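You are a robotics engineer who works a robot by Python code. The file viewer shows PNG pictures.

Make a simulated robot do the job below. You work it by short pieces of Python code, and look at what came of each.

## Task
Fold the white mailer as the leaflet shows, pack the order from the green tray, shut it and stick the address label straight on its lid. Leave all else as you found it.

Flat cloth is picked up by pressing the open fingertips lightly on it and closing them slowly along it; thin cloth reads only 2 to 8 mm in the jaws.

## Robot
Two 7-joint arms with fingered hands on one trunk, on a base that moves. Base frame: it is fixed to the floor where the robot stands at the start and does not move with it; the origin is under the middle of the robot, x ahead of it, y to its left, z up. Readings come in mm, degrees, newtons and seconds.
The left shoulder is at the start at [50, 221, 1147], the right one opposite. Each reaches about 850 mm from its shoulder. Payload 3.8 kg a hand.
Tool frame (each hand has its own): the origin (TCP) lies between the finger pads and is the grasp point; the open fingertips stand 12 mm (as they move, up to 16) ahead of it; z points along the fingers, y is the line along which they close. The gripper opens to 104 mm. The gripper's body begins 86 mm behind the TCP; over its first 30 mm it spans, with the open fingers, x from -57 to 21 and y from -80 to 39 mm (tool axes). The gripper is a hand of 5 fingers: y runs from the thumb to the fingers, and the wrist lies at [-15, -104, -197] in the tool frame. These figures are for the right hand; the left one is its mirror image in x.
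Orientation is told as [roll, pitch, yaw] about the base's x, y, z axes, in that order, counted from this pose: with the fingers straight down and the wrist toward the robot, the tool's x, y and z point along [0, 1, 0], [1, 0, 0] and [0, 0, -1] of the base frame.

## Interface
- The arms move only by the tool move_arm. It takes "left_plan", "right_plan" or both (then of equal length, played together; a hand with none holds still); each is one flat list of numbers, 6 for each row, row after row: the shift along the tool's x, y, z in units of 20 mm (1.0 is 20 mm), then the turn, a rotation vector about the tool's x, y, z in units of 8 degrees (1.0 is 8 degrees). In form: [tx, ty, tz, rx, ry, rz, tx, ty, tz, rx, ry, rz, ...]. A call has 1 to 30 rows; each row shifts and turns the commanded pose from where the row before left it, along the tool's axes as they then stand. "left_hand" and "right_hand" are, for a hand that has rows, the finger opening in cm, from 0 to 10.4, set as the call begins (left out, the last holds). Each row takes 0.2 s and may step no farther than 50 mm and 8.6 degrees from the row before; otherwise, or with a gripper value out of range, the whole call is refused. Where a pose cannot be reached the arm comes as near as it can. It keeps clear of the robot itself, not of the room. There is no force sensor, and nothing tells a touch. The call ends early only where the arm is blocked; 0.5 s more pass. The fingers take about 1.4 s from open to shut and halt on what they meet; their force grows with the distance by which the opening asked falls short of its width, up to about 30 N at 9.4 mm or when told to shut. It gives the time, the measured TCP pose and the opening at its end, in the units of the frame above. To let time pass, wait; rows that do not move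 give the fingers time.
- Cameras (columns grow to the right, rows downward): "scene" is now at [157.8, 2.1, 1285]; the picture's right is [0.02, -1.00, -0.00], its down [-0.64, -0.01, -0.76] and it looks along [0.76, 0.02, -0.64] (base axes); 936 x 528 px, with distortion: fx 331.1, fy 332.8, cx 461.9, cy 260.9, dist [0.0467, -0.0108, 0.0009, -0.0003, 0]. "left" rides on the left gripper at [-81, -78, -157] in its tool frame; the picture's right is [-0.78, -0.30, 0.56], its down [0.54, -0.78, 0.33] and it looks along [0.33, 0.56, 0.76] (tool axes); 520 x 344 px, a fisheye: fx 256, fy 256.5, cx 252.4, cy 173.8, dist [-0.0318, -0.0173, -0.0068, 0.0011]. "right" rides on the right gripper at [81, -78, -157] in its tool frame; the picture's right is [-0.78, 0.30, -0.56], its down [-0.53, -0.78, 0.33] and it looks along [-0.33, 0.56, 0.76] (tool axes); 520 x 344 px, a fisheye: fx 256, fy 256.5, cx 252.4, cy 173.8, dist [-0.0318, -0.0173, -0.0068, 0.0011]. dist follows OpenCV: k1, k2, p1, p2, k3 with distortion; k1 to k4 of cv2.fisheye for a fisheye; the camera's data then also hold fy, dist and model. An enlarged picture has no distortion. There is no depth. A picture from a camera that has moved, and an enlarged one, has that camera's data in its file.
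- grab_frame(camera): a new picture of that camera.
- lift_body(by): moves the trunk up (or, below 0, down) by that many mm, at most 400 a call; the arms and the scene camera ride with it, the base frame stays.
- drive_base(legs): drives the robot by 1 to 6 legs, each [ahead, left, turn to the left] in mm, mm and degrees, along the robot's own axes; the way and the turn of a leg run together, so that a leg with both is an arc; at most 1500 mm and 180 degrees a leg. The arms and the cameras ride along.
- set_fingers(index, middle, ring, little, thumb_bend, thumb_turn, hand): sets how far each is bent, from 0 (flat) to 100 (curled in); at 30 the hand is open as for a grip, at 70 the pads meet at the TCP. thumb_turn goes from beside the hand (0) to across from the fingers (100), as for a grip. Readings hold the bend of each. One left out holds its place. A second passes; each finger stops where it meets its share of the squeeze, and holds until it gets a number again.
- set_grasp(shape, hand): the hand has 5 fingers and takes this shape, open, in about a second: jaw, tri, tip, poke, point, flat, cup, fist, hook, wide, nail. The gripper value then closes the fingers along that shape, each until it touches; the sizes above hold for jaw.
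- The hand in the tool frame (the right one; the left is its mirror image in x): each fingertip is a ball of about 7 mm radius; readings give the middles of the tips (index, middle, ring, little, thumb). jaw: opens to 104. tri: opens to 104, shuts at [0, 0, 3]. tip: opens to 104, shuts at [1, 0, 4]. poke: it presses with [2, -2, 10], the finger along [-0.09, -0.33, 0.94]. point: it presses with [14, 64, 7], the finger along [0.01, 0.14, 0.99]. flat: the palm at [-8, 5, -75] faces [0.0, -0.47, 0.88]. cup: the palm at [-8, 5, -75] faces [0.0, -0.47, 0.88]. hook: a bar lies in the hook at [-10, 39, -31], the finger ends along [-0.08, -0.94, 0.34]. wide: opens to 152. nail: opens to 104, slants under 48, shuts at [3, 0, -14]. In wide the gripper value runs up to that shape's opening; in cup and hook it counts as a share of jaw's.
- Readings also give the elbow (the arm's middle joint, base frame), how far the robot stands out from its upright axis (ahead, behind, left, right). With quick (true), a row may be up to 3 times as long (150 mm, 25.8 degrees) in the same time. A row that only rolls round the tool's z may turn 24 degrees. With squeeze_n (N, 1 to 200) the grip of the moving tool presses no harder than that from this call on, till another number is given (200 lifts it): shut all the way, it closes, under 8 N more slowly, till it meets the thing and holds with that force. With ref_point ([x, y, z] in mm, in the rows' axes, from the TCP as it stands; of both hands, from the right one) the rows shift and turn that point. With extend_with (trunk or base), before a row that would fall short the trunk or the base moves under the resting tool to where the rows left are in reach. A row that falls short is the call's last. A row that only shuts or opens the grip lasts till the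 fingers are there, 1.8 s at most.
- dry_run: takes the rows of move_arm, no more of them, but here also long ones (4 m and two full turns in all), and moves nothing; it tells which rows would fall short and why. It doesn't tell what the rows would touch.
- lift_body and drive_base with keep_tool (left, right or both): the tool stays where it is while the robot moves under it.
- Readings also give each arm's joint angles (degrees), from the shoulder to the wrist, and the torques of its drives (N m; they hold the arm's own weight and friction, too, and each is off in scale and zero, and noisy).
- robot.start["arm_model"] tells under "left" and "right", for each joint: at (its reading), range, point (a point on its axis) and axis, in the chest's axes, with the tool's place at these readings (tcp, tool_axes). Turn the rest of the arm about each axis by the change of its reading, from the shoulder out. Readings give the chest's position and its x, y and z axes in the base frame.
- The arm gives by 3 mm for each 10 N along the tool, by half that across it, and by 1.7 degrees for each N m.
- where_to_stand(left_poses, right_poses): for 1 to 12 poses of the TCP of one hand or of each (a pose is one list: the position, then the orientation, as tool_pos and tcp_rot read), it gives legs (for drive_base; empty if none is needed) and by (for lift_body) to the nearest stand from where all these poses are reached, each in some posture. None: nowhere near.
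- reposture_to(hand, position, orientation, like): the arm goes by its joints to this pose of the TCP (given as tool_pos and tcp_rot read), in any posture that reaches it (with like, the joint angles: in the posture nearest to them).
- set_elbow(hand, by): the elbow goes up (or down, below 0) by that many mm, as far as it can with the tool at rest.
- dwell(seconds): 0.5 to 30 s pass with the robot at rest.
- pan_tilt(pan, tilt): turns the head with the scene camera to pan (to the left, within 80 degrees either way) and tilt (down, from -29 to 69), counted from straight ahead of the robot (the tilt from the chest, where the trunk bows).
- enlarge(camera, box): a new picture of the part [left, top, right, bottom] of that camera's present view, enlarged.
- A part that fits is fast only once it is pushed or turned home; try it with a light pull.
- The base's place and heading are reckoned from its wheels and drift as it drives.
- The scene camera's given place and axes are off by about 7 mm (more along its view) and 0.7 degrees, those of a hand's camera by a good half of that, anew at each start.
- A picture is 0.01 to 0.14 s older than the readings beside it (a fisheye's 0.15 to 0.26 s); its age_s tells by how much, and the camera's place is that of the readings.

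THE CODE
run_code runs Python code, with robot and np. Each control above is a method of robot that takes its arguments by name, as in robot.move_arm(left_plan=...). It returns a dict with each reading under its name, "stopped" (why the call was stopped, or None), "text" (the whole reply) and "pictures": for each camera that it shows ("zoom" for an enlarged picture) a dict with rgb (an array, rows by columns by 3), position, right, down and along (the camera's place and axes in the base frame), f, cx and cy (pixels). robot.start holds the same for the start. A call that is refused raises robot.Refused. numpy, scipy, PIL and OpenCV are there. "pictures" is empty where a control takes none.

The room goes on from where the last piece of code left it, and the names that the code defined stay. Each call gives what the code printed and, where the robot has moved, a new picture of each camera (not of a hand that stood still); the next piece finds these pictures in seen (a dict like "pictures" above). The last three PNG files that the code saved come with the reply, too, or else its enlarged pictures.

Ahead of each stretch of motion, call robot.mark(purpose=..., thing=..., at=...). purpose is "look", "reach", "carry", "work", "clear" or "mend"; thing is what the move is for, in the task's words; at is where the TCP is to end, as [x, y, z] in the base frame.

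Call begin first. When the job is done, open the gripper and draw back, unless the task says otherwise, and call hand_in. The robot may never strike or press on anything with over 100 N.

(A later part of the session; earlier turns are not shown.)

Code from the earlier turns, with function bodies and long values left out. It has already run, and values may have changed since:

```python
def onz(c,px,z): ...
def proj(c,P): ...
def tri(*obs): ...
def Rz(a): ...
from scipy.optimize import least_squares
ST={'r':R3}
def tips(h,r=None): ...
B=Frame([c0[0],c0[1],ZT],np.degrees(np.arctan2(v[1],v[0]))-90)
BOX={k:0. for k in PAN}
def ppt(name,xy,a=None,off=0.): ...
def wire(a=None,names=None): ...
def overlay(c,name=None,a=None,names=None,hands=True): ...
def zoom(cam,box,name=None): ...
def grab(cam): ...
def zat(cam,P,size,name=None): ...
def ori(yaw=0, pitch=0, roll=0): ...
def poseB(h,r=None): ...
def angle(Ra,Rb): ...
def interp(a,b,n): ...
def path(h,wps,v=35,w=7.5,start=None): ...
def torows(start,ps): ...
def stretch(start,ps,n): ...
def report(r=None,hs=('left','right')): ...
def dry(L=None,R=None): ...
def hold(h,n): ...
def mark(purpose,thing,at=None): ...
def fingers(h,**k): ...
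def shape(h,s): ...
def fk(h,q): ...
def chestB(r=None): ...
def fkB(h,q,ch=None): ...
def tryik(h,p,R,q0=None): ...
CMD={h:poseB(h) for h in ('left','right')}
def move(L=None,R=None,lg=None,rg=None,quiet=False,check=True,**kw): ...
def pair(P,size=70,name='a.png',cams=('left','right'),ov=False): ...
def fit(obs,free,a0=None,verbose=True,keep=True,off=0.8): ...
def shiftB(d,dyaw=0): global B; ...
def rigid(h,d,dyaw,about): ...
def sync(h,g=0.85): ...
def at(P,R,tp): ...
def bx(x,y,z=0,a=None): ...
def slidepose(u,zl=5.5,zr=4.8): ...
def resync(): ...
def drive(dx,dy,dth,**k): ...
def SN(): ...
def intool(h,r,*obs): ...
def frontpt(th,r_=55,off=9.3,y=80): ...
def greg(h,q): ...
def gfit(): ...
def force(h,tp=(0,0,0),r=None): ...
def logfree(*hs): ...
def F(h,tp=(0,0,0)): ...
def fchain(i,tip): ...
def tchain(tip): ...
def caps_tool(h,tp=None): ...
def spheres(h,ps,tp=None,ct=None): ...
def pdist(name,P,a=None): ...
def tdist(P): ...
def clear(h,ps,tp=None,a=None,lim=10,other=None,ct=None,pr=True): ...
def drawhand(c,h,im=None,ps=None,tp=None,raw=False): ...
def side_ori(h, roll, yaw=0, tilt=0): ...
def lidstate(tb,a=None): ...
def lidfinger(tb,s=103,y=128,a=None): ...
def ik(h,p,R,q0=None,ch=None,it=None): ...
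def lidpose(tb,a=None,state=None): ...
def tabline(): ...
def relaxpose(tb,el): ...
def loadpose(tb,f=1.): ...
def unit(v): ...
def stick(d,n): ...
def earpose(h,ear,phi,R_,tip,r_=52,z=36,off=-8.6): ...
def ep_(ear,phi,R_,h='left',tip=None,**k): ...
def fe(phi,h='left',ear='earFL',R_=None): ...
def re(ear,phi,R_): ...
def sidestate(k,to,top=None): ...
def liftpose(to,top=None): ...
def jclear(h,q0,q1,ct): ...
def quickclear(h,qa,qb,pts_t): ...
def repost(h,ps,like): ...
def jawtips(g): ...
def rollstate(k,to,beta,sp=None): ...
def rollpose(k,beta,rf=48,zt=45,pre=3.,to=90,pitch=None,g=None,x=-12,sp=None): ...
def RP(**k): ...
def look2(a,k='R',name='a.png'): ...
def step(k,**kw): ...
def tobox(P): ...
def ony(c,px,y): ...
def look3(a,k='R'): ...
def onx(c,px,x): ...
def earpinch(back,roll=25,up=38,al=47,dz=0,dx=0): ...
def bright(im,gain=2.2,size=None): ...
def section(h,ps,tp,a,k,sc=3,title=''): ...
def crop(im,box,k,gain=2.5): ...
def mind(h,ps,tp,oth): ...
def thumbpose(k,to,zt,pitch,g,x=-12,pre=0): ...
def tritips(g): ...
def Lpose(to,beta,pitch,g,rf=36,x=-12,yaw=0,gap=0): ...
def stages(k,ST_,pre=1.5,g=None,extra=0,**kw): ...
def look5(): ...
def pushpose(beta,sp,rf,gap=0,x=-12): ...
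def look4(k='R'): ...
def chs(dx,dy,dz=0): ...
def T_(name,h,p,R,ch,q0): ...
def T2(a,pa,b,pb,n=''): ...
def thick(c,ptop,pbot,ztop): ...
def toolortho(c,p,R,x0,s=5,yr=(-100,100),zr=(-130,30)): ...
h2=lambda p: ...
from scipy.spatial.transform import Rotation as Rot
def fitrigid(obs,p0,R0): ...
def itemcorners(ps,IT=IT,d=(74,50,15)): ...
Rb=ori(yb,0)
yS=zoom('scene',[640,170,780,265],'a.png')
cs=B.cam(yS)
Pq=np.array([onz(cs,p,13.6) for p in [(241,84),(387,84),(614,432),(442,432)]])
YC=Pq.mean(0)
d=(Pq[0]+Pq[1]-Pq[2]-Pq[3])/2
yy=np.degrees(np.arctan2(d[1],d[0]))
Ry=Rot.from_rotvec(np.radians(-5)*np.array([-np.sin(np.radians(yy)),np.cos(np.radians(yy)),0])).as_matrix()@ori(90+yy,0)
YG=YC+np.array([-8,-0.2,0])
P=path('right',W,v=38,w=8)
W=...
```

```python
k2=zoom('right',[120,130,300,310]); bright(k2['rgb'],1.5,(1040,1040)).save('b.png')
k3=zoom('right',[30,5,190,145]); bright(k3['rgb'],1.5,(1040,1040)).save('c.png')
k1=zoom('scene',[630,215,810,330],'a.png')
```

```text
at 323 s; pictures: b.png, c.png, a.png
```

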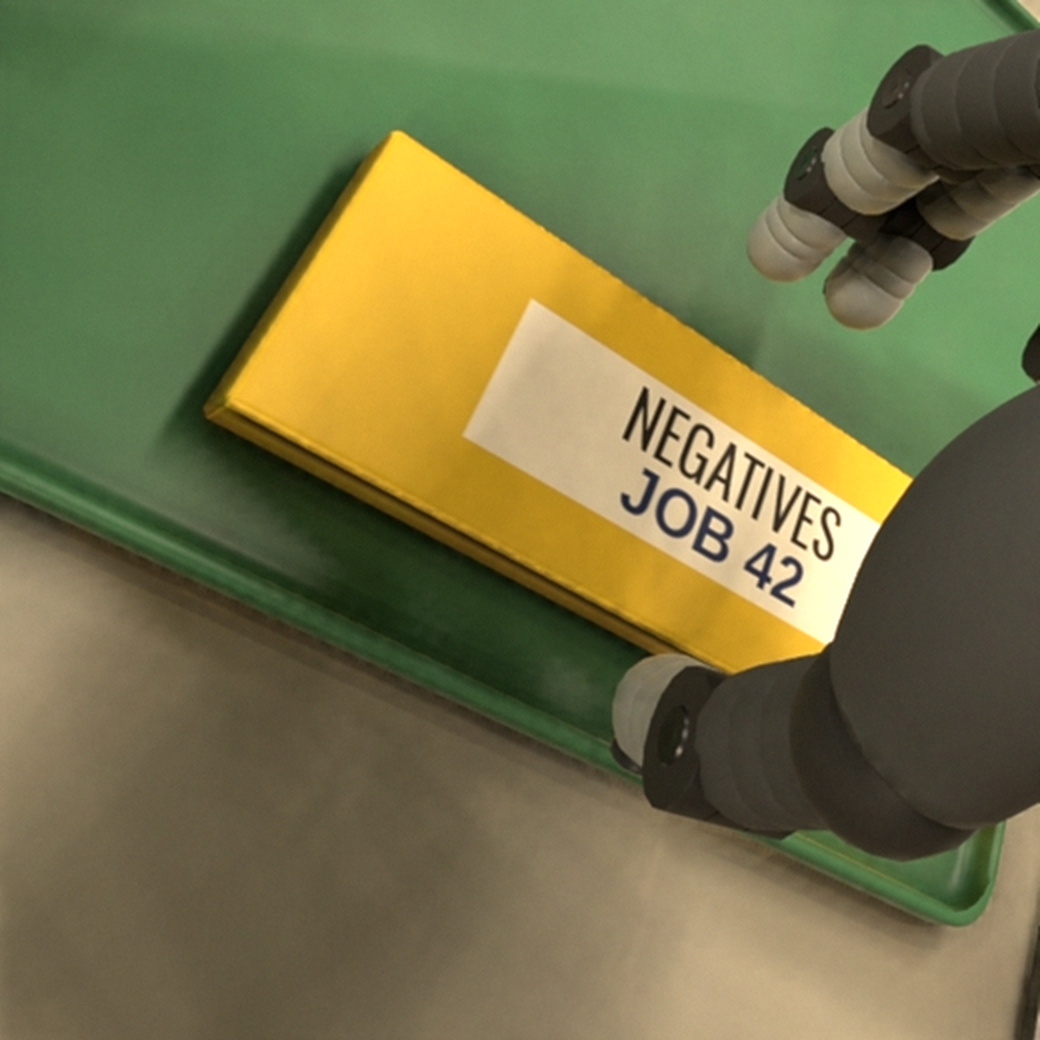

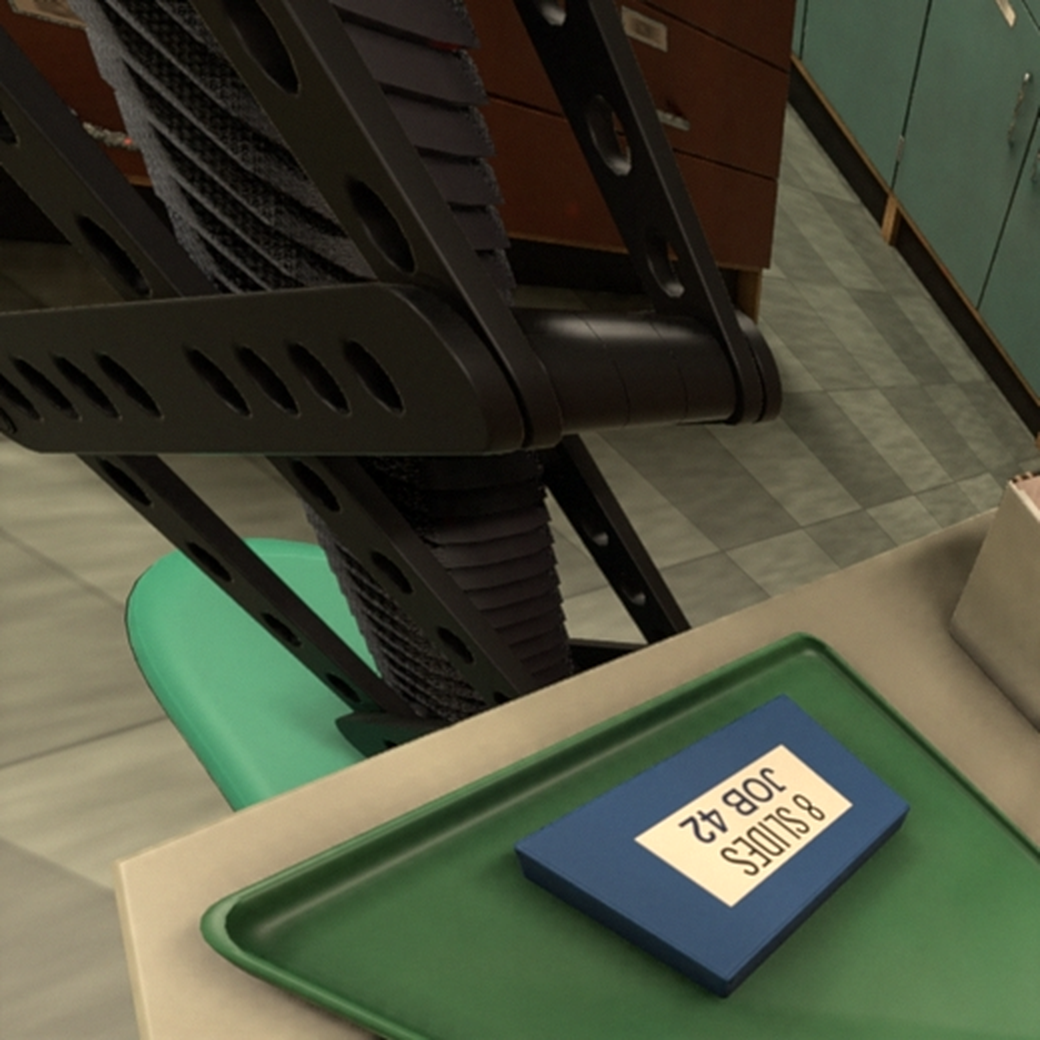

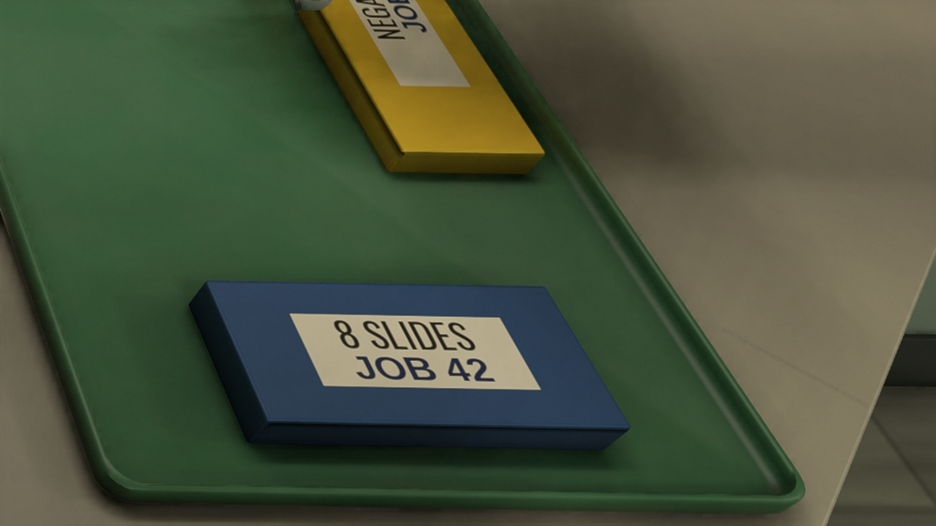

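```python
c=B.cam(k2); c3=B.cam(k3); cs=B.cam(k1)
for pr,ps in [((402,131),(402,153)),((224,402),(545,154)),((532,298),(399,86)),((463,435),(470,86))]: print(tri((c,h2(pr)),(cs,ps)))
BL=np.array([tri((c3,h2(pr)),(cs,ps))[0] for pr,ps in [((910,806),(207,282)),((729,980),(547,287)),((515,847),(630,428)),((785,695),(268,423))]]); print(BL.round(1))
for pr,ps in [((852,805),(290,313)),((730,907),(501,318)),((636,838),(541,390)),((781,745),(324,386))]: print(tri((c3,h2(pr)),(cs,ps)))
print('rim',[onz(c,h2(p),6).round(1) for p in [(100,520),(500,715),(900,890)]])
```

```text
(array([ 118.7, -628.6,   12.2]), [1.3, 1.3])
(array([ 119.2, -677.9,   12.7]), [1.0, 1.0])
(array([ 149.9, -640.2,   13.3]), [0.7, 0.7])
(array([ 150.3, -665.4,   13.9]), [0.6, 0.6])
[[  57.  -540.1   14.1]
 [  58.8 -648.3   15. ]
 [   6.  -649.1   13.8]
 [   4.2 -540.6   13.5]]
(array([  44.7, -561.8,   14.9]), [0.8, 0.8])
(array([  45.3, -627.9,   15. ]), [1.1, 1.1])
(array([  18.2, -627.4,   15.1]), [1.4, 1.4])
(array([  17.3, -562.1,   14.6]), [1.0, 1.0])
rim [array([ 116.2, -696. ,    6. ]), array([ 178.3, -695.6,    6. ]), array([ 263. , -692.3,    6. ])]
at 323 s; pictures: none, as the robot has not moved
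```

```python
Ry=Rot.from_rotvec(np.radians(-2)*np.array([0,1.,0])).as_matrix()@ori(90.8,0)
move(R=path('right',[(np.array([188.5,-650.8,14.0]),Ry)],v=10))
print(force('right'))
move(R=[(np.array([188.5,-651.5,13.0]),Ry)]*2,rg=0,squeeze_n=12)
print(ST['r']['right_fingertips'],force('right'))
mark('carry','NEGATIVES sleeve',bx(0,-10,28))
move(R=path('right',[(np.array([188.,-651.5,22.0]),Ry),(np.array([184.,-648,48.0]),Ry)],v=9))
print(ST['r']['right_fingertips'],force('right'))
```

```text
right tcp [ 187.4 -648.9   20.1] err [-1.1  1.9  6.1] rot [-0.5 -0.  -0.2] gap 64.2 bend [46.0, 46.0, 95.0, 96.0, 45.0, 99.0]
   tips [ 178.  -610.5   15.4] [ 196.  -609.8   17.6] [ 210.9 -656.2   75.5] [ 220.6 -655.8   83.4] [ 186.9 -690.5   17.5] 
   q [72.3, 40.2, -36.7, 35.5, 86.1, -99.4, -100.8] tau [13.1, 2.34, 2.47, 3.18, 0.13, 0.25, -0.15]
t 324.5 stopped None
[ 0.3  0.8 -7.8]
right tcp [ 187.9 -650.1   18.8] err [-0.6  1.4  5.8] rot [-0.6 -0.  -0.2] gap 51.0 bend [54.0, 53.0, 95.0, 96.0, 48.0, 99.0]
   tips [ 178.6 -623.    13.5] [ 196.4 -620.9   14.8] [ 211.4 -657.3   74.2] [ 221.1 -656.9   82.1] [ 187.6 -689.4   15.4] 
   q [72.6, 40.1, -36.9, 34.9, 85.8, -99.4, -101.2] tau [11.72, 1.51, 2.43, 3.65, 0.6, 0.39, -0.18]
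t 325.4 stopped None
[[9.2, 27.3, 4.7], [-8.6, 29.2, 4.0], [-25.3, -8.0, -54.5], [-35.3, -7.8, -62.0], [0.9, -39.2, 3.8]] [ 1.1  3.3 -9. ]
right tcp [ 184.1 -645.    49.7] err [0.1 3.  1.7] rot [-0.1  0.1 -0.2] gap 13.4 bend [66.0, 66.0, 95.0, 96.0, 63.0, 100.0]
   tips [ 175.  -633.6   44. ] [ 193.7 -630.9   45.8] [ 207.6 -652.9  106.5] [ 217.4 -652.3  112.9] [ 184.1 -662.9   46.2] 
   q [72.1, 42.5, -35.0, 41.4, 87.2, -102.1, -96.3] tau [15.98, 3.66, 4.64, 5.0, 0.8, -0.02, 0.0]
t 326.9 stopped None
[[9.2, 11.5, 5.4], [-9.6, 14.0, 4.2], [-25.2, -8.2, -56.0], [-35.3, -7.8, -62.0], [0.3, -17.9, 3.5]] [-0.6  0.5 -0.1]
at 327 s; pictures: scene, right
```

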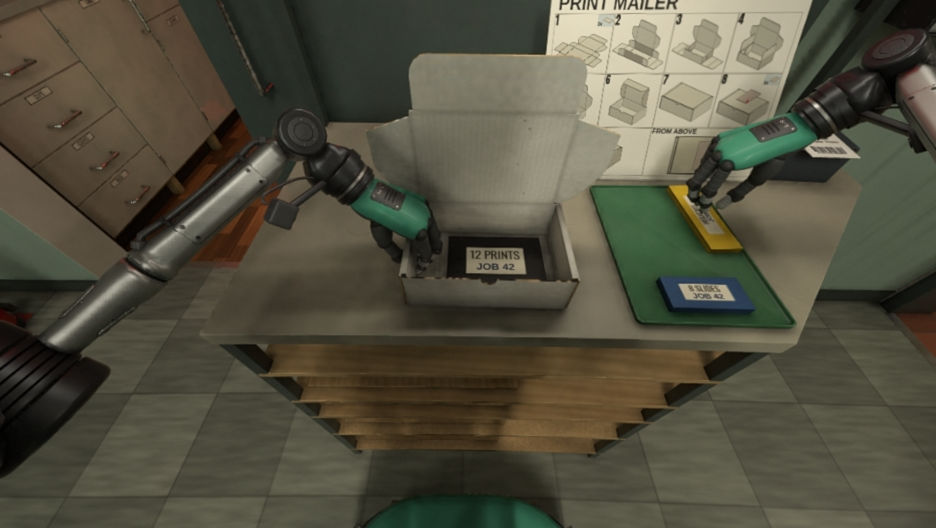

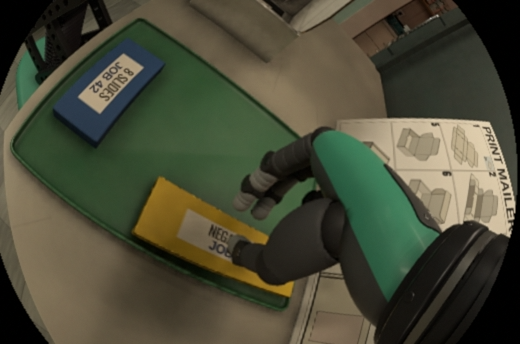

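```python
k2=zoom('right',[110,140,310,330]); bright(k2['rgb'],1.5,(1040,1040)).save('b.png')
k1=zoom('scene',[640,170,790,270],'a.png')
```

```text
at 327 s; pictures: b.png, a.png
```

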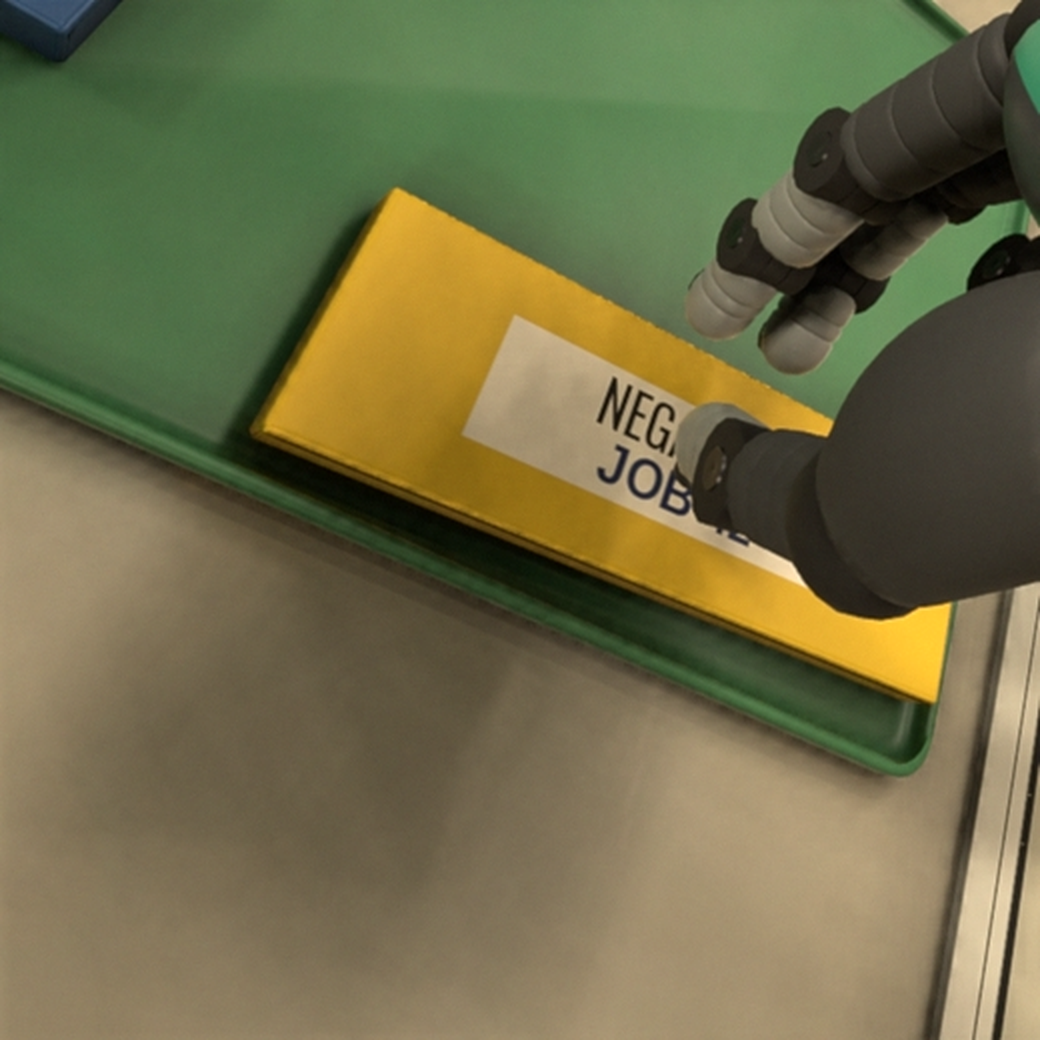

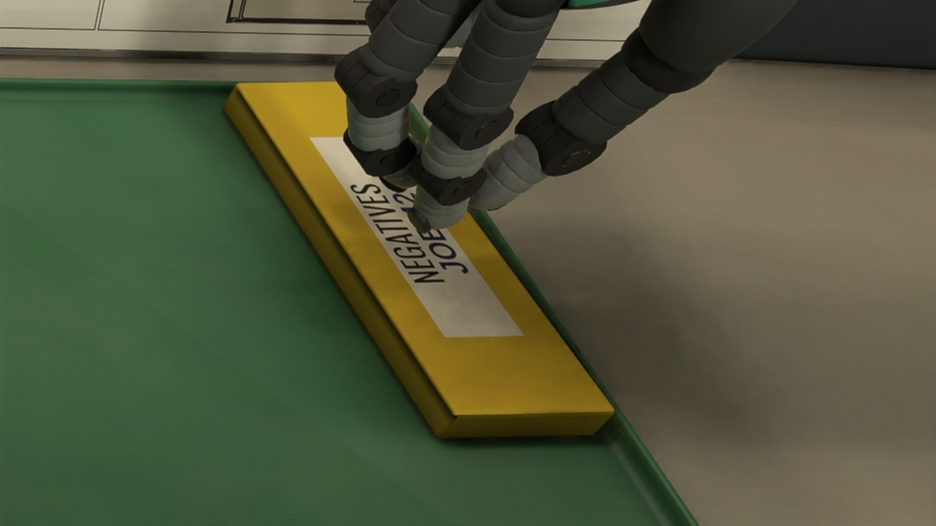

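```python
c=B.cam(k2); cs=B.cam(k1)
for pr,ps in [((399,188),(456,415)),((262,430),(614,412)),((516,315),(444,337)),((462,434),(524,336))]: print(tri((c,h2(pr)),(cs,ps)))
print([onz(c,h2(p),13).round(1) for p in [(399,188),(262,430),(937,697)]], onz(cs,(237,84),13.3))
tp=B.frm(tips('right')); print(tp.round(1)); print(np.array(proj(cs,tp)).round(), (np.array(proj(c,tp))*2).round())
print('rim',[onz(c,h2(p),7).round(1) for p in [(100,422),(500,598),(850,752)]])
k3=zoom('scene',[685,180,745,215]); im=bright(k3['rgb'],1.8); 
from PIL import ImageDraw
d=ImageDraw.Draw(im); c3=B.cam(k3)
for q in tp[[0,1,4]]:
    u,v=np.array(proj(c3,q)).ravel(); r_=7.2*c3['f']/np.linalg.norm(q-c3['position']); d.ellipse([u-r_,v-r_,u+r_,v+r_],outline=(255,0,0))
im.save('a.png')
k4=zoom('scene',[755,300,805,335]); bright(k4['rgb'],1.8).save('b.png')
```

```text
(array([ 117.3, -639.1,   13.3]), [1.7, 1.7])
(array([ 120.5, -688.2,   12.6]), [1.4, 1.4])
(array([ 149.4, -649. ,   14. ]), [1.2, 1.2])
(array([ 150.6, -674. ,   14.2]), [1.3, 1.3])
[array([ 118.7, -637.9,   13. ]), array([ 121.6, -687.5,   13. ]), array([ 279. , -675.3,   13. ])] [ 274.2 -629.2   13.3]
[[ 175.  -633.6   44. ]
 [ 193.7 -630.9   45.8]
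 [ 207.6 -652.9  106.5]
 [ 217.4 -652.3  112.9]
 [ 184.1 -662.9   46.2]]
[[411. 206.]
 [381. 162.]
 [548. -26.]
 [543. -64.]
 [498. 183.]] [[ 718.  282.]
 [ 800.  316.]
 [1076.  409.]
 [1157.  432.]
 [ 709.  443.]]
rim [array([ 100.5, -695.9,    7. ]), array([ 174.5, -694.4,    7. ]), array([ 263.2, -692.5,    7. ])]
at 327 s; pictures: a.png, b.png
```

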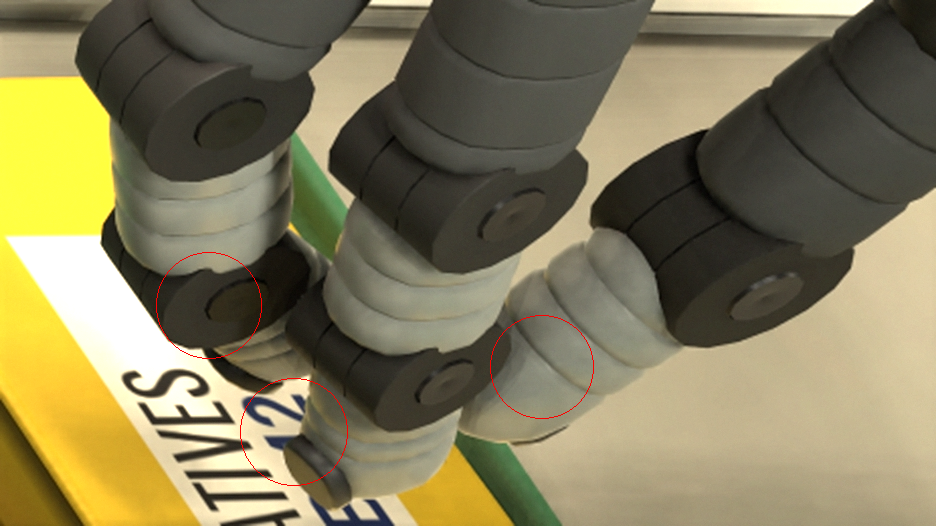

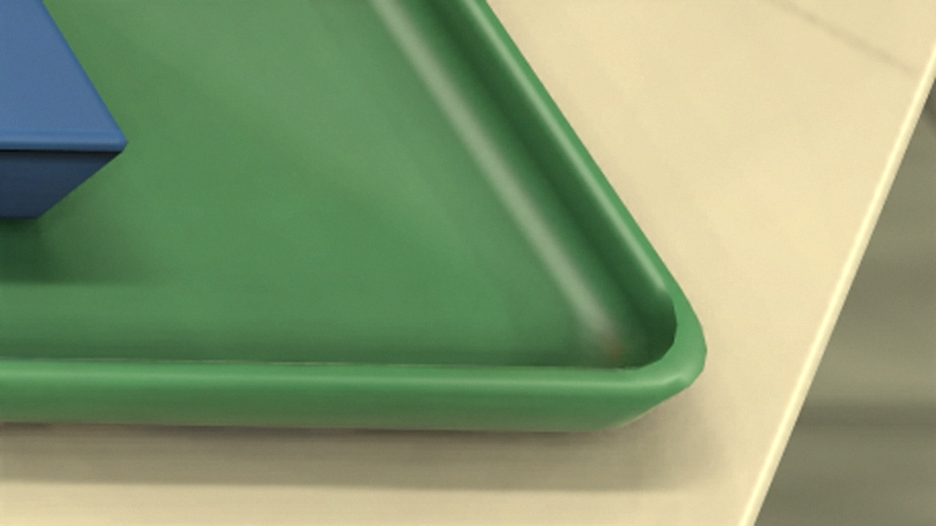

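```python
mark('mend','NEGATIVES sleeve',np.array([193,-630,15.]))
Ry=Rot.from_rotvec(np.radians(-2.5)*np.array([0,1.,0])).as_matrix()@ori(92.3,0)
move(R=interp(CMD['right'],(np.array([193.5,-651.5,27]),Ry),5)+[(np.array([193.5,-651.5,21.0]),Ry)],rg=7.0)
print(ST['r']['right_fingertips'],force('right'))
```

```text
right tcp [ 193.1 -650.2   20.6] err [-0.4  1.3 -0.4] rot [ 0.2  0.3 -0.4] gap 70.5 bend [43.0, 43.0, 95.0, 96.0, 43.0, 99.0]
   tips [ 183.2 -609.8   15.7] [ 201.2 -608.1   16.6] [ 216.4 -657.7   77.5] [ 226.2 -657.    83.9] [ 195. -694.   18.] 
   q [75.5, 37.9, -36.9, 29.3, 84.3, -100.6, -104.8] tau [16.76, 2.76, 3.67, 5.18, 0.72, -0.07, -0.02]
t 329.1 stopped None
[[8.7, 40.7, 4.6], [-9.3, 41.8, 4.4], [-25.2, -8.2, -56.0], [-35.3, -7.8, -62.0], [-0.4, -43.8, 2.5]] [-0.3  0.4 -0.3]
at 329 s; pictures: scene, right
```

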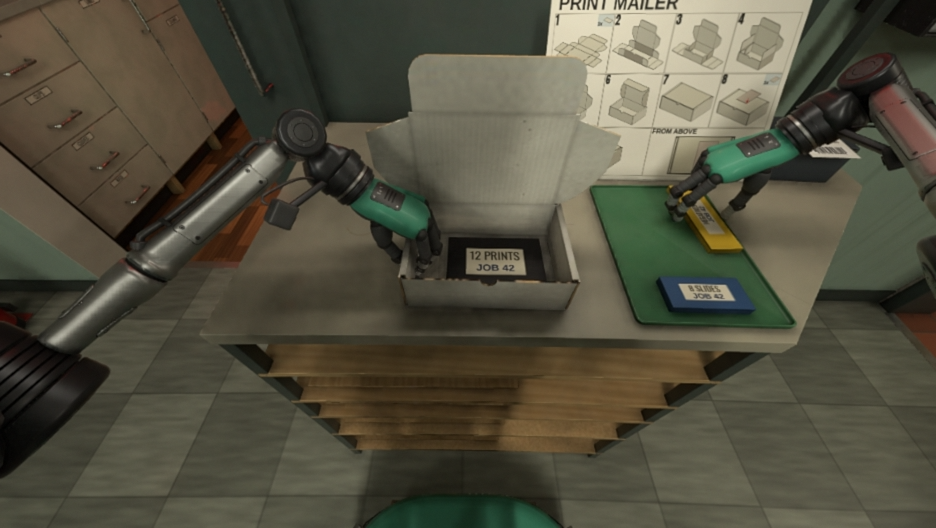

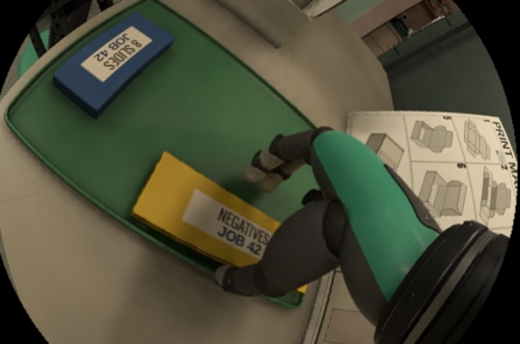

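```python
Ry2=Rot.from_rotvec(np.radians(-2.0)*np.array([0,1.,0])).as_matrix()@ori(92.3,1.4)
Rr=[(np.array([193.5,y,z]),Ry2) for y,z in [(-647,21.3),(-643.5,20),(-640,18),(-636,16),(-631,15),(-627,14.5)]]
move(R=Rr)
print(ST['r']['right_fingertips'],force('right'))
k1=zoom('scene',[640,170,790,270],'a.png')
```

```text
right tcp [ 194.3 -625.4   14.3] err [ 0.8  1.6 -0.2] rot [-0.  -0.  -0.3] gap 70.6 bend [43.0, 43.0, 95.0, 96.0, 43.0, 99.0]
   tips [ 184.3 -584.9   10.3] [ 202.3 -583.2   11.2] [ 217.8 -634.    70.9] [ 227.7 -633.4   77.3] [ 196.3 -669.1   10.8] 
   q [71.6, 37.9, -35.2, 35.5, 85.8, -99.6, -100.5] tau [16.19, 3.21, 4.35, 5.1, 0.78, 0.03, 0.0]
t 330.5 stopped None
[[8.7, 40.7, 4.6], [-9.3, 41.8, 4.4], [-25.2, -8.2, -56.0], [-35.3, -7.8, -62.0], [-0.4, -43.8, 2.5]] [-0.1  0.5 -0.5]
at 331 s; pictures: scene, right, a.png
```

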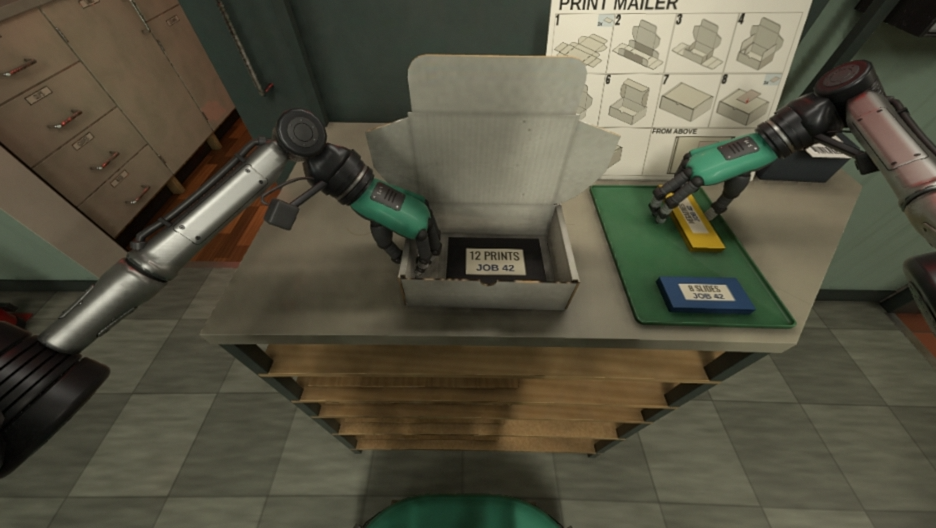

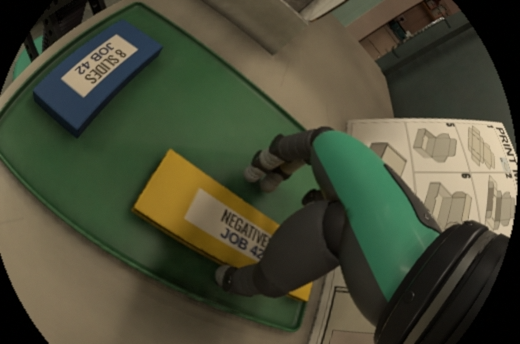

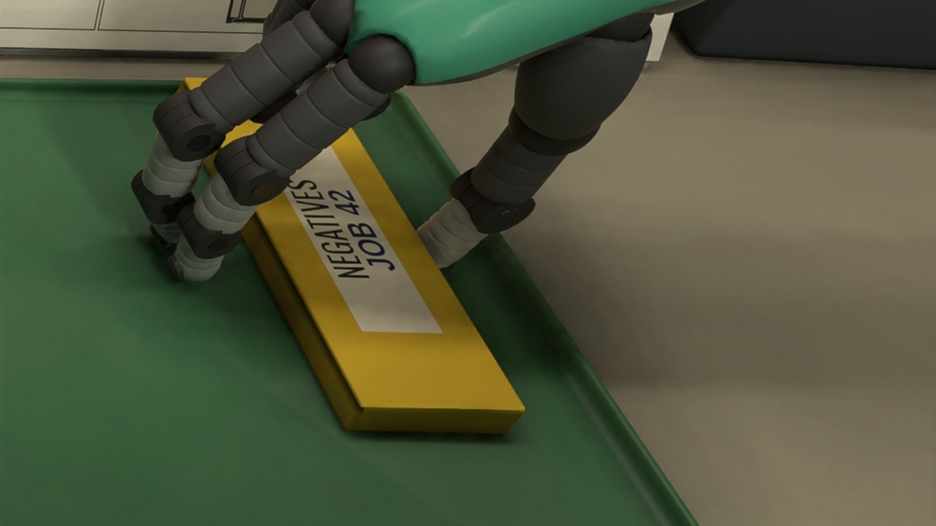

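```python
mark('reach','NEGATIVES sleeve',np.array([194,-627,13.]))
move(R=[(np.array([193.5,-628,13.3]),Ry2)]*4,rg=0,squeeze_n=12)
print(ST['r']['right_fingertips'],force('right'))
g=ST['r']['right_finger_gap']
if 44<g<53:
    mark('carry','NEGATIVES sleeve',bx(0,-10,28))
    move(R=path('right',[(np.array([192.,-627,22.0]),Ry2),(np.array([184.,-622,48.0]),Ry2)],v=9))
    print(ST['r']['right_fingertips'],force('right'))
```

```text
right tcp [ 193.8 -625.9   15.9] err [0.3 2.1 2.6] rot [-0.1  0.1 -0.4] gap 46.9 bend [54.0, 55.0, 95.0, 96.0, 48.0, 100.0]
   tips [ 184.2 -599.3   11.7] [ 202.4 -599.9   13.4] [ 217.5 -634.5   72.5] [ 227.3 -633.9   78.9] [ 195.1 -662.9   11.7] 
   q [71.9, 37.8, -35.4, 35.0, 85.6, -99.5, -100.9] tau [15.24, 2.2, 3.54, 4.35, 0.74, 0.06, -0.07]
t 331.8 stopped None
[[8.9, 26.8, 4.5], [-9.3, 25.6, 3.3], [-25.2, -8.2, -56.0], [-35.3, -7.8, -62.0], [0.1, -37.1, 3.4]] [-0.1  1.7 -3.3]
right tcp [ 184.5 -619.4   49.6] err [0.5 2.6 1.6] rot [ 0.1  0.  -0.4] gap 41.6 bend [56.0, 57.0, 100.0, 100.0, 53.0, 100.0]
   tips [ 174.8 -594.4   45.8] [ 192.8 -595.8   46.8] [ 207.4 -625.7  114.5] [ 218.6 -627.3  119.4] [ 186.1 -654.3   45.8] 
   q [70.2, 42.5, -35.8, 46.0, 90.2, -101.1, -93.5] tau [16.76, 3.12, 5.37, 4.74, 0.74, -0.03, -0.1]
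t 333.3 stopped None
[[9.0, 25.2, 4.1], [-9.0, 23.3, 3.7], [-25.0, -5.4, -64.2], [-36.3, -7.3, -68.8], [-0.4, -35.0, 3.0]] [-0.5  0.   0.3]
at 333 s; pictures: scene, right
```

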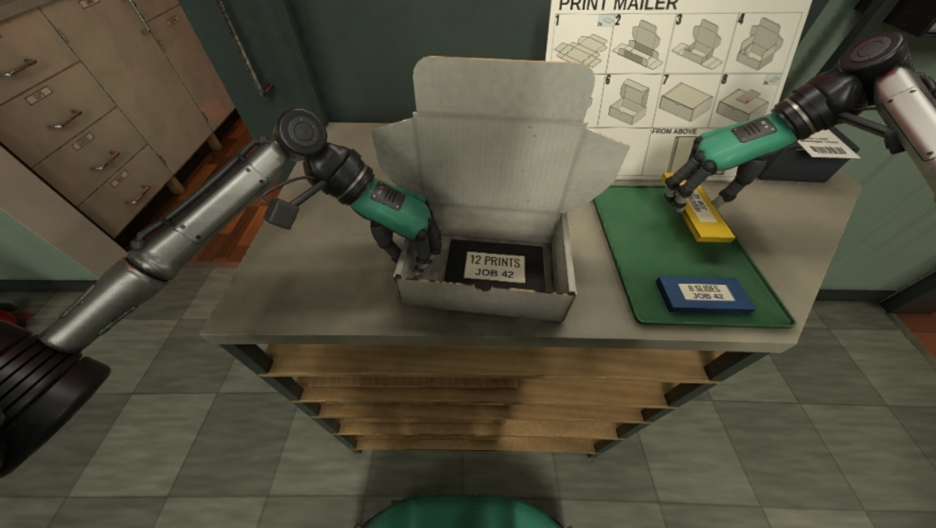

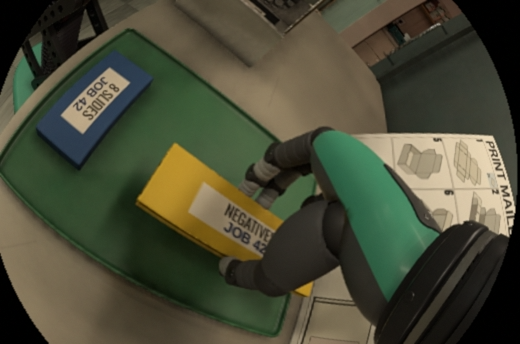

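```python
report(); print(ST['r']['left_fingertips'],force('left'))
bS=zoom('scene',[380,190,600,335],'a.png')
k1=zoom('scene',[640,150,790,260],'b.png')
k2=zoom('right',[110,120,320,320]); bright(k2['rgb'],1.5,(1040,1040)).save('c.png')
```

```text
left tcp [  64.7 -165.4   15.9] err [1.  0.7 0.4] rot [ 0.  -0.  -0.2] gap 5.5 bend [70.0, 70.0, 70.0, 71.0, 68.0, 100.0]
   tips [  55.6 -173.1   12.8] [  75.3 -174.5   14. ] [  91.7 -176.3   18. ] [ 105.4 -177.7   28.5] [  66.5 -155.1   12.8] 
   q [50.3, 36.3, -41.5, 96.7, 88.2, -84.9, -56.4] tau [13.65, 2.51, 6.75, 4.72, 0.5, 0.55, 0.12]
right tcp [ 184.5 -619.4   49.6] err [0.5 2.6 1.6] rot [ 0.1  0.  -0.4] gap 41.6 bend [56.0, 57.0, 100.0, 100.0, 53.0, 100.0]
   tips [ 174.8 -594.4   45.8] [ 192.8 -595.8   46.8] [ 207.4 -625.7  114.5] [ 218.6 -627.3  119.4] [ 186.1 -654.3   45.8] 
   q [70.2, 42.5, -35.8, 46.0, 90.2, -101.1, -93.5] tau [16.76, 3.12, 5.37, 4.74, 0.74, -0.03, -0.1]
t 333.3 stopped None
[[-8.0, 8.6, 3.6], [11.7, 7.5, 2.2], [28.1, 7.4, -1.9], [41.8, 7.6, -12.5], [0.4, -10.6, 2.5]] [0.9 0.3 0.7]
at 333 s; pictures: a.png, b.png, c.png
```

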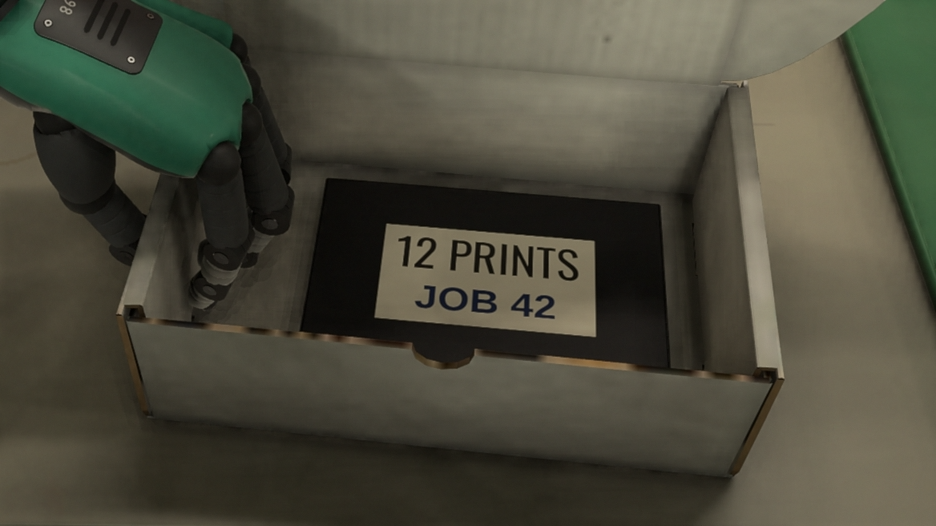

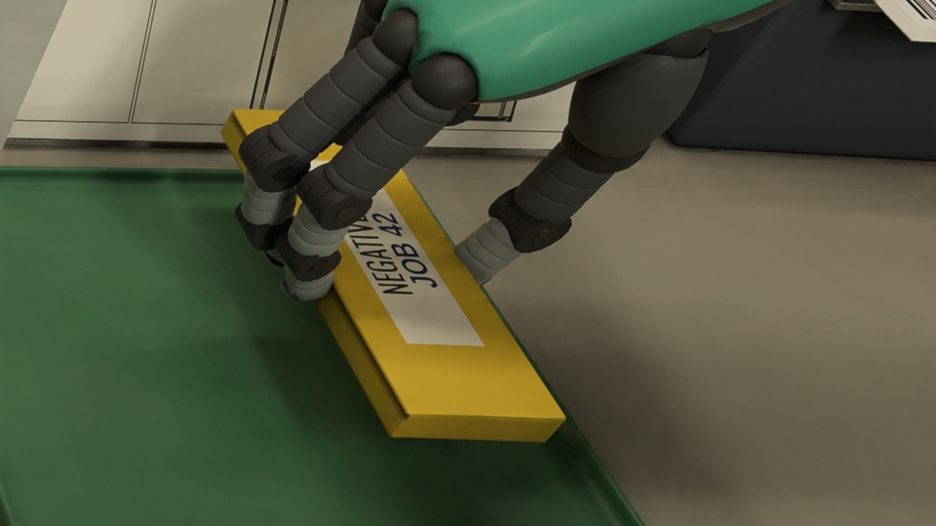

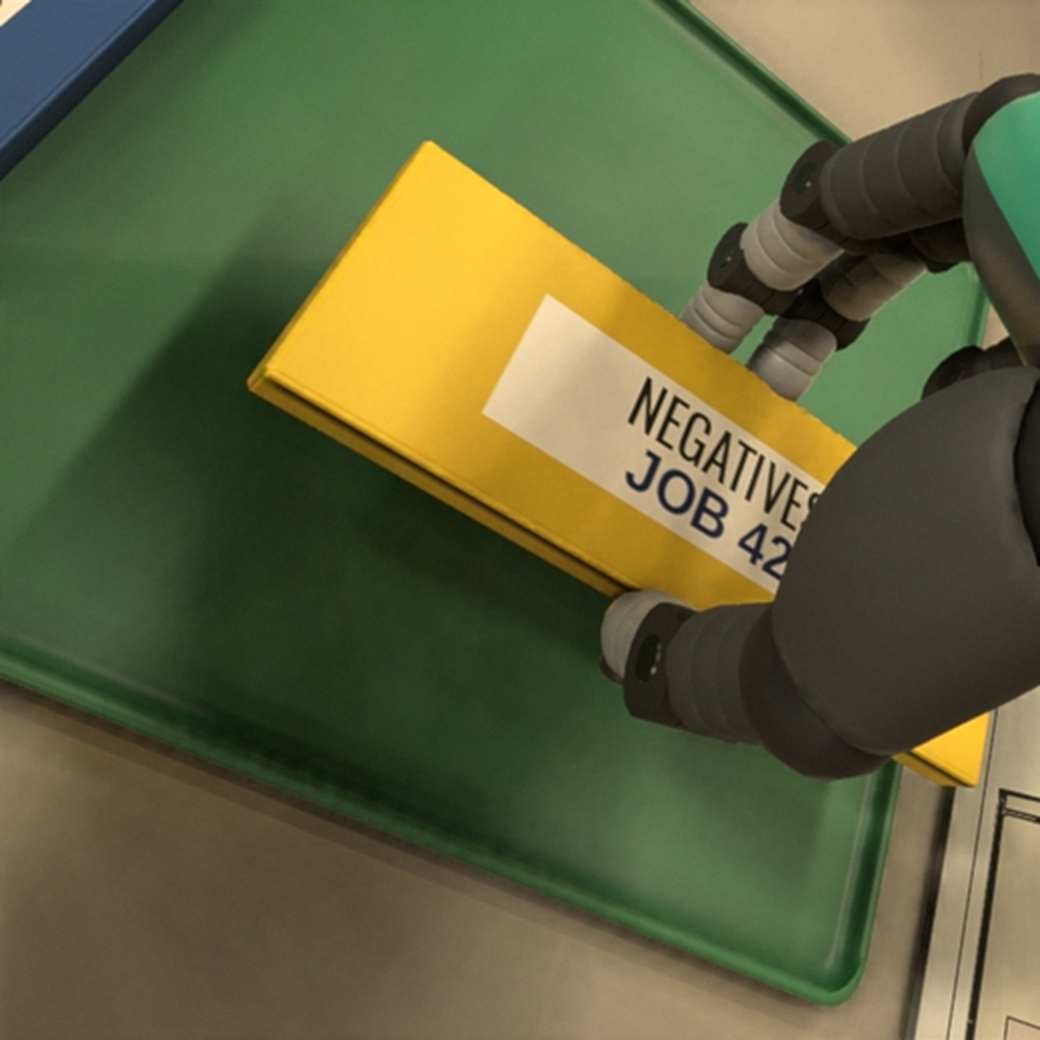

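```python
def boxfit(pic,FLt,FRt,FRb,FLb,BRt=None,set=True):
    c=B.cam(pic); pts=[(FLt,(-74.7,116.5,69.5)),(FRt,(-74.7,-116.5,69.5)),(FRb,(-74.5,-115.8,.5)),(FLb,(-74.5,115.8,.5)),(BRt,(74.3,-116,69.5))]
    pts=[(onz(c,px,q[2])[:2],np.array(q[:2])) for px,q in pts if px is not None]
    def res(x):
        R=Rz(x[2])[:2,:2]; return np.concatenate([x[:2]+R@q-p for p,q in pts])
    s=least_squares(res,[BOX['x'],BOX['y'],BOX['yaw']]); print('box',s.x.round(1),'res',s.fun.round(1))
    if set: BOX.update(x=s.x[0]+.5,y=s.x[1]+.8,yaw=s.x[2])
boxfit(bS,(118,315),(784,378),(733,476),(148,417),(747,85))
c=B.cam(k2); cs=B.cam(k1)
obs=[(c,h2((430,141)),(-79.5,25,0)),(c,h2((268,374)),(-79.5,-25,0)),(c,h2((978,783)),(79.5,-25,0)),(cs,(233,111),(79.5,25,0)),(cs,(409,415),(-79.5,25,0)),(cs,(566,418),(-79.5,-25,0)),(cs,(391,436),(-79.5,25,-10)),(cs,(545,442),(-79.5,-25,-10))]
p,R=poseB('right'); pi,Ri=fitrigid(obs,p,Rz(2.6))
print(pi,Rot.from_matrix(Ri).as_euler('xyz',degrees=True))
IT=(R.T@(pi-p),R.T@Ri); print(IT[0],Rot.from_matrix(IT[1]@np.diag([-1,1,-1])).as_rotvec(degrees=True))
cb=B.cam(bS); print([tobox(onz(cb,q,17)).round(1) for q in [(327,179),(660,206)]])
```

```text
box [  65.1 -280.2   -4.6] res [ 0.2 -0.4 -0.1  0.5 -0.4 -0.2 -0.  -0.2  0.4  0.3]
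res [-2.6 -0.4 -4.2  0.3 -0.8  1.1 -1.8 -1.4 -1.5 -1.3 -0.3 -0.6 -1.2 -1.   0.3 -1.7]
[ 189.4 -626.4   46.8] [0.6 0.2 0.5]
[-4.6 -7.2  2.8] [0.8 2.2 1.4]
[array([47.8, 59.1, 17. ]), array([ 48.9, -89.7,  17. ])]
at 333 s; pictures: none, as the robot has not moved
```

```python
yb=BOX['yaw']
print(tobox(onz(cb,(293,213),45)))
def Ryaw(y): return Rz(y-90.8)@Ry2   # item's long axis is at y+90
W=[(np.array([150.,-585,85]),Ryaw(80)),(np.array([82.,-490,104]),Ryaw(48)),(np.array([58.,-400,106]),Ryaw(16)),(bx(6,-30,104),Ryaw(yb+2)),(bx(10,-15,92),Ryaw(yb))]
P=path('right',W,v=32,w=7.5)
for ps in P:
    C=itemcorners(ps,IT,(79.5,25,10)); Cb=np.array([tobox(q) for q in C])
    print(ps[0].round(),'item x %.0f..%.0f y %.0f..%.0f zmin %.0f'%(Cb[:,0].min(),Cb[:,0].max(),Cb[:,1].min(),Cb[:,1].max(),Cb[:,2].min()),'far corner',Cb[np.argmax(Cb[:,0])].round(),end=' ')
    clear('right',ps,np.array(ST['r']['right_fingertips']),lim=15)
move(R=P)
print(ST['r']['right_fingertips'],force('right'))
k1=zoom('scene',[380,170,600,335],'a.png')
```

```text
[ 1.4 66.  45. ]
[ 167. -604.   66.] item x 52..211 y -347..-297 zmin 53 far corner [ 211. -347.   63.]    right 
[ 150. -585.   85.] item x 31..194 y -338..-273 zmin 72 far corner [ 194. -288.   82.]    right 
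[ 136. -566.   89.] item x 14..180 y -328..-247 zmin 75 far corner [ 180. -280.   86.]    right 
[ 123. -547.   93.] item x -2..164 y -319..-222 zmin 79 far corner [ 164. -271.   80.]    right 
[ 109. -528.   96.] item x -18..148 y -308..-197 zmin 83 far corner [ 148. -263.   84.]    right 
[  96. -509.  100.] item x -32..130 y -297..-173 zmin 87 far corner [ 130. -254.   87.]    right 
[  82. -490.  104.] item x -46..111 y -285..-149 zmin 91 far corner [ 111. -245.   91.]    right flapR/middle1 7, flapR/middle2 8
[  77. -472.  104.] item x -49..100 y -273..-126 zmin 91 far corner [ 100. -236.   92.]    right flapR/middle1 1, flapR/middle2 2
[  72. -454.  105.] item x -52..89 y -259..-105 zmin 91 far corner [  89. -227.   92.]    right flapR/middle1 5, flapR/middle2 6, flapR/middle3 14
[  68. -436.  105.] item x -53..76 y -244..-84 zmin 92 far corner [  76. -216.   92.]    right flapR/middle1 9, flapR/middle2 10
[  63. -418.  106.] item x -54..63 y -228..-64 zmin 92 far corner [  63. -205.   93.]    right flapR/middle1 13, flapR/middle2 14
[  58. -400.  106.] item x -54..49 y -211..-45 zmin 93 far corner [  49. -193.   93.]    right 
[  62. -370.  105.] item x -46..42 y -180..-14 zmin 92 far corner [  42. -168.   93.]    right 
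[  65. -340.  105.] item x -38..35 y -148..16 zmin 91 far corner [  35. -141.   92.]    right lid/middle1 15
[  69. -310.  104.] item x -29..27 y -115..45 zmin 91 far corner [  27. -114.   91.]    right lid/middle1 14, lid/middle2 15
[  74. -295.   92.] item x -22..28 y -99..60 zmin 79 far corner [ 28. -99.  79.]    right lid/middle1 10, lid/middle2 11
right tcp [  76.5 -293.7   92.9] err [2.1 1.4 0.9] rot [-0.2  0.3  0.2] gap 41.5 bend [57.0, 57.0, 100.0, 100.0, 53.0, 100.0]
   tips [ 101.6 -286.    89.6] [  99.4 -304.    90. ] [  71.1 -317.   159.7] [  68.1 -327.5  163.7] [  42.2 -293.3   89.9] 
   q [60.1, 25.3, -55.6, 120.4, 24.8, -109.5, 64.6] tau [12.67, -0.95, 7.07, 4.22, -0.74, 0.54, -0.08]
t 337.0 stopped None
[[9.1, 24.6, 3.4], [-9.0, 23.3, 3.7], [-26.1, -3.1, -65.9], [-36.8, -5.5, -69.5], [-1.2, -34.3, 2.5]] [-0.3  0.1  0.9]
at 337 s; pictures: scene, right, a.png
```

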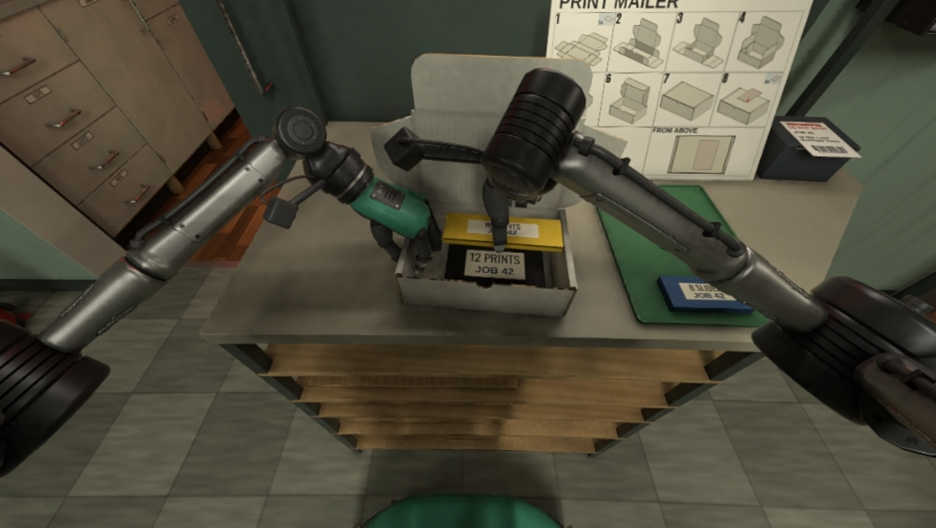

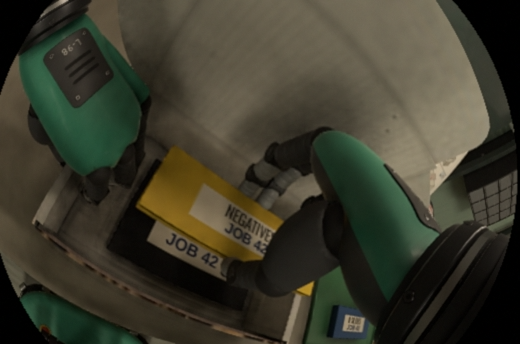

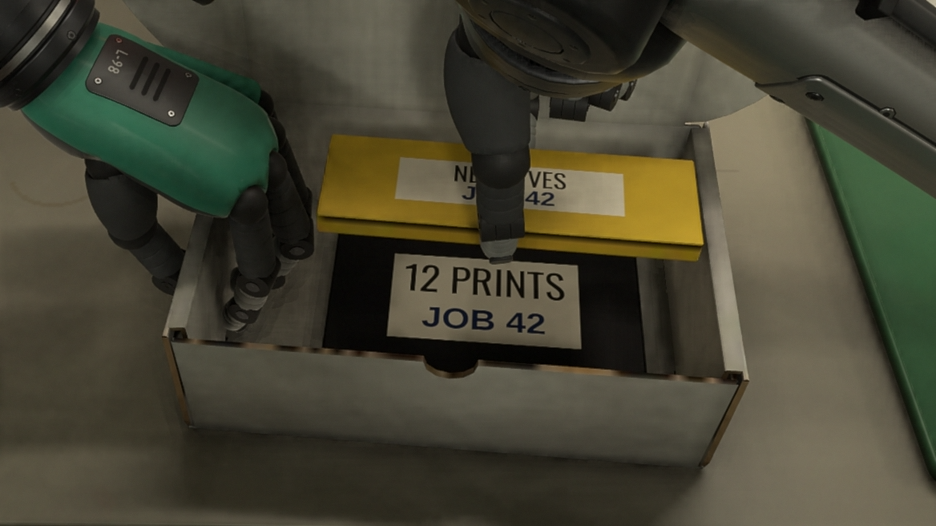

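```python
boxfit(k1,(163,336),(748,380),(702,466),(190,426),(707,123))
cb=B.cam(k1)
for q in [(332,135),(694,161),(703,245),(318,215)]: print(tobox(onz(cb,q,91.5)).round(1))
print('knuckle',tobox(onz(cb,(314,243),45)).round(1), ST['r']['left_fingertips'])
print([tobox(onz(cb,q,17)).round(1) for q in [(337,237),(637,260)]])
```

```text
box [  69.7 -279.5   -3.1] res [ 0.3 -0.6  0.7  0.4 -0.2 -0.6  0.   0.2 -0.9  0.6]
[26.  58.4 91.5]
[  23.8 -101.3   91.5]
[ -25.8 -100.3   91.5]
[-23.3  58.4  91.5]
knuckle [ 2.1 65.6 45. ] [[-6.4, 7.9, 2.9], [13.5, 6.6, 0.5], [28.1, 7.4, -1.9], [42.3, 7.9, -12.5], [1.2, -9.5, 2.3]]
[array([32. , 59.2, 17. ]), array([ 30.2, -90.8,  17. ])]
at 337 s; pictures: none, as the robot has not moved
```

```python
yb=BOX['yaw']; p0=tobox(CMD['right'][0]); print(p0)
Rp=Ryaw(yb+0.3)
move(R=path('right',[(bx(p0[0]+2,p0[1]+0.5,38),Rp)],v=14)+[(bx(p0[0]+3,p0[1]+4,33),Rp),(bx(p0[0]+3,p0[1]+8,30),Rp),(bx(p0[0]+3,p0[1]+8,27),Rp)])
print(ST['r']['right_fingertips'],force('right'))
k1=zoom('scene',[380,170,600,335],'a.png')
```

```text
[  5.  -16.2  92. ]
right tcp [  78.2 -284.4   29.5] err [0.4 2.9 2.5] rot [ 0.3  0.  -0.3] gap 41.5 bend [57.0, 57.0, 100.0, 100.0, 53.0, 100.0]
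   tips [ 103.1 -276.1   26.4] [ 101.3 -294.1   26.6] [  73.  -308.4   96.1] [  70.2 -318.9   99.9] [  44.  -284.8   26.3] 
   q [54.7, 27.1, -60.8, 117.7, 19.3, -100.0, 66.2] tau [10.62, -0.56, 5.32, 3.51, -0.43, 0.51, -0.07]
t 338.6 stopped None
[[9.1, 24.6, 3.4], [-9.0, 23.3, 3.7], [-26.1, -3.1, -65.9], [-36.8, -5.5, -69.5], [-1.2, -34.3, 2.5]] [ 1.3  0.9 -5. ]
at 339 s; pictures: scene, right, a.png
```

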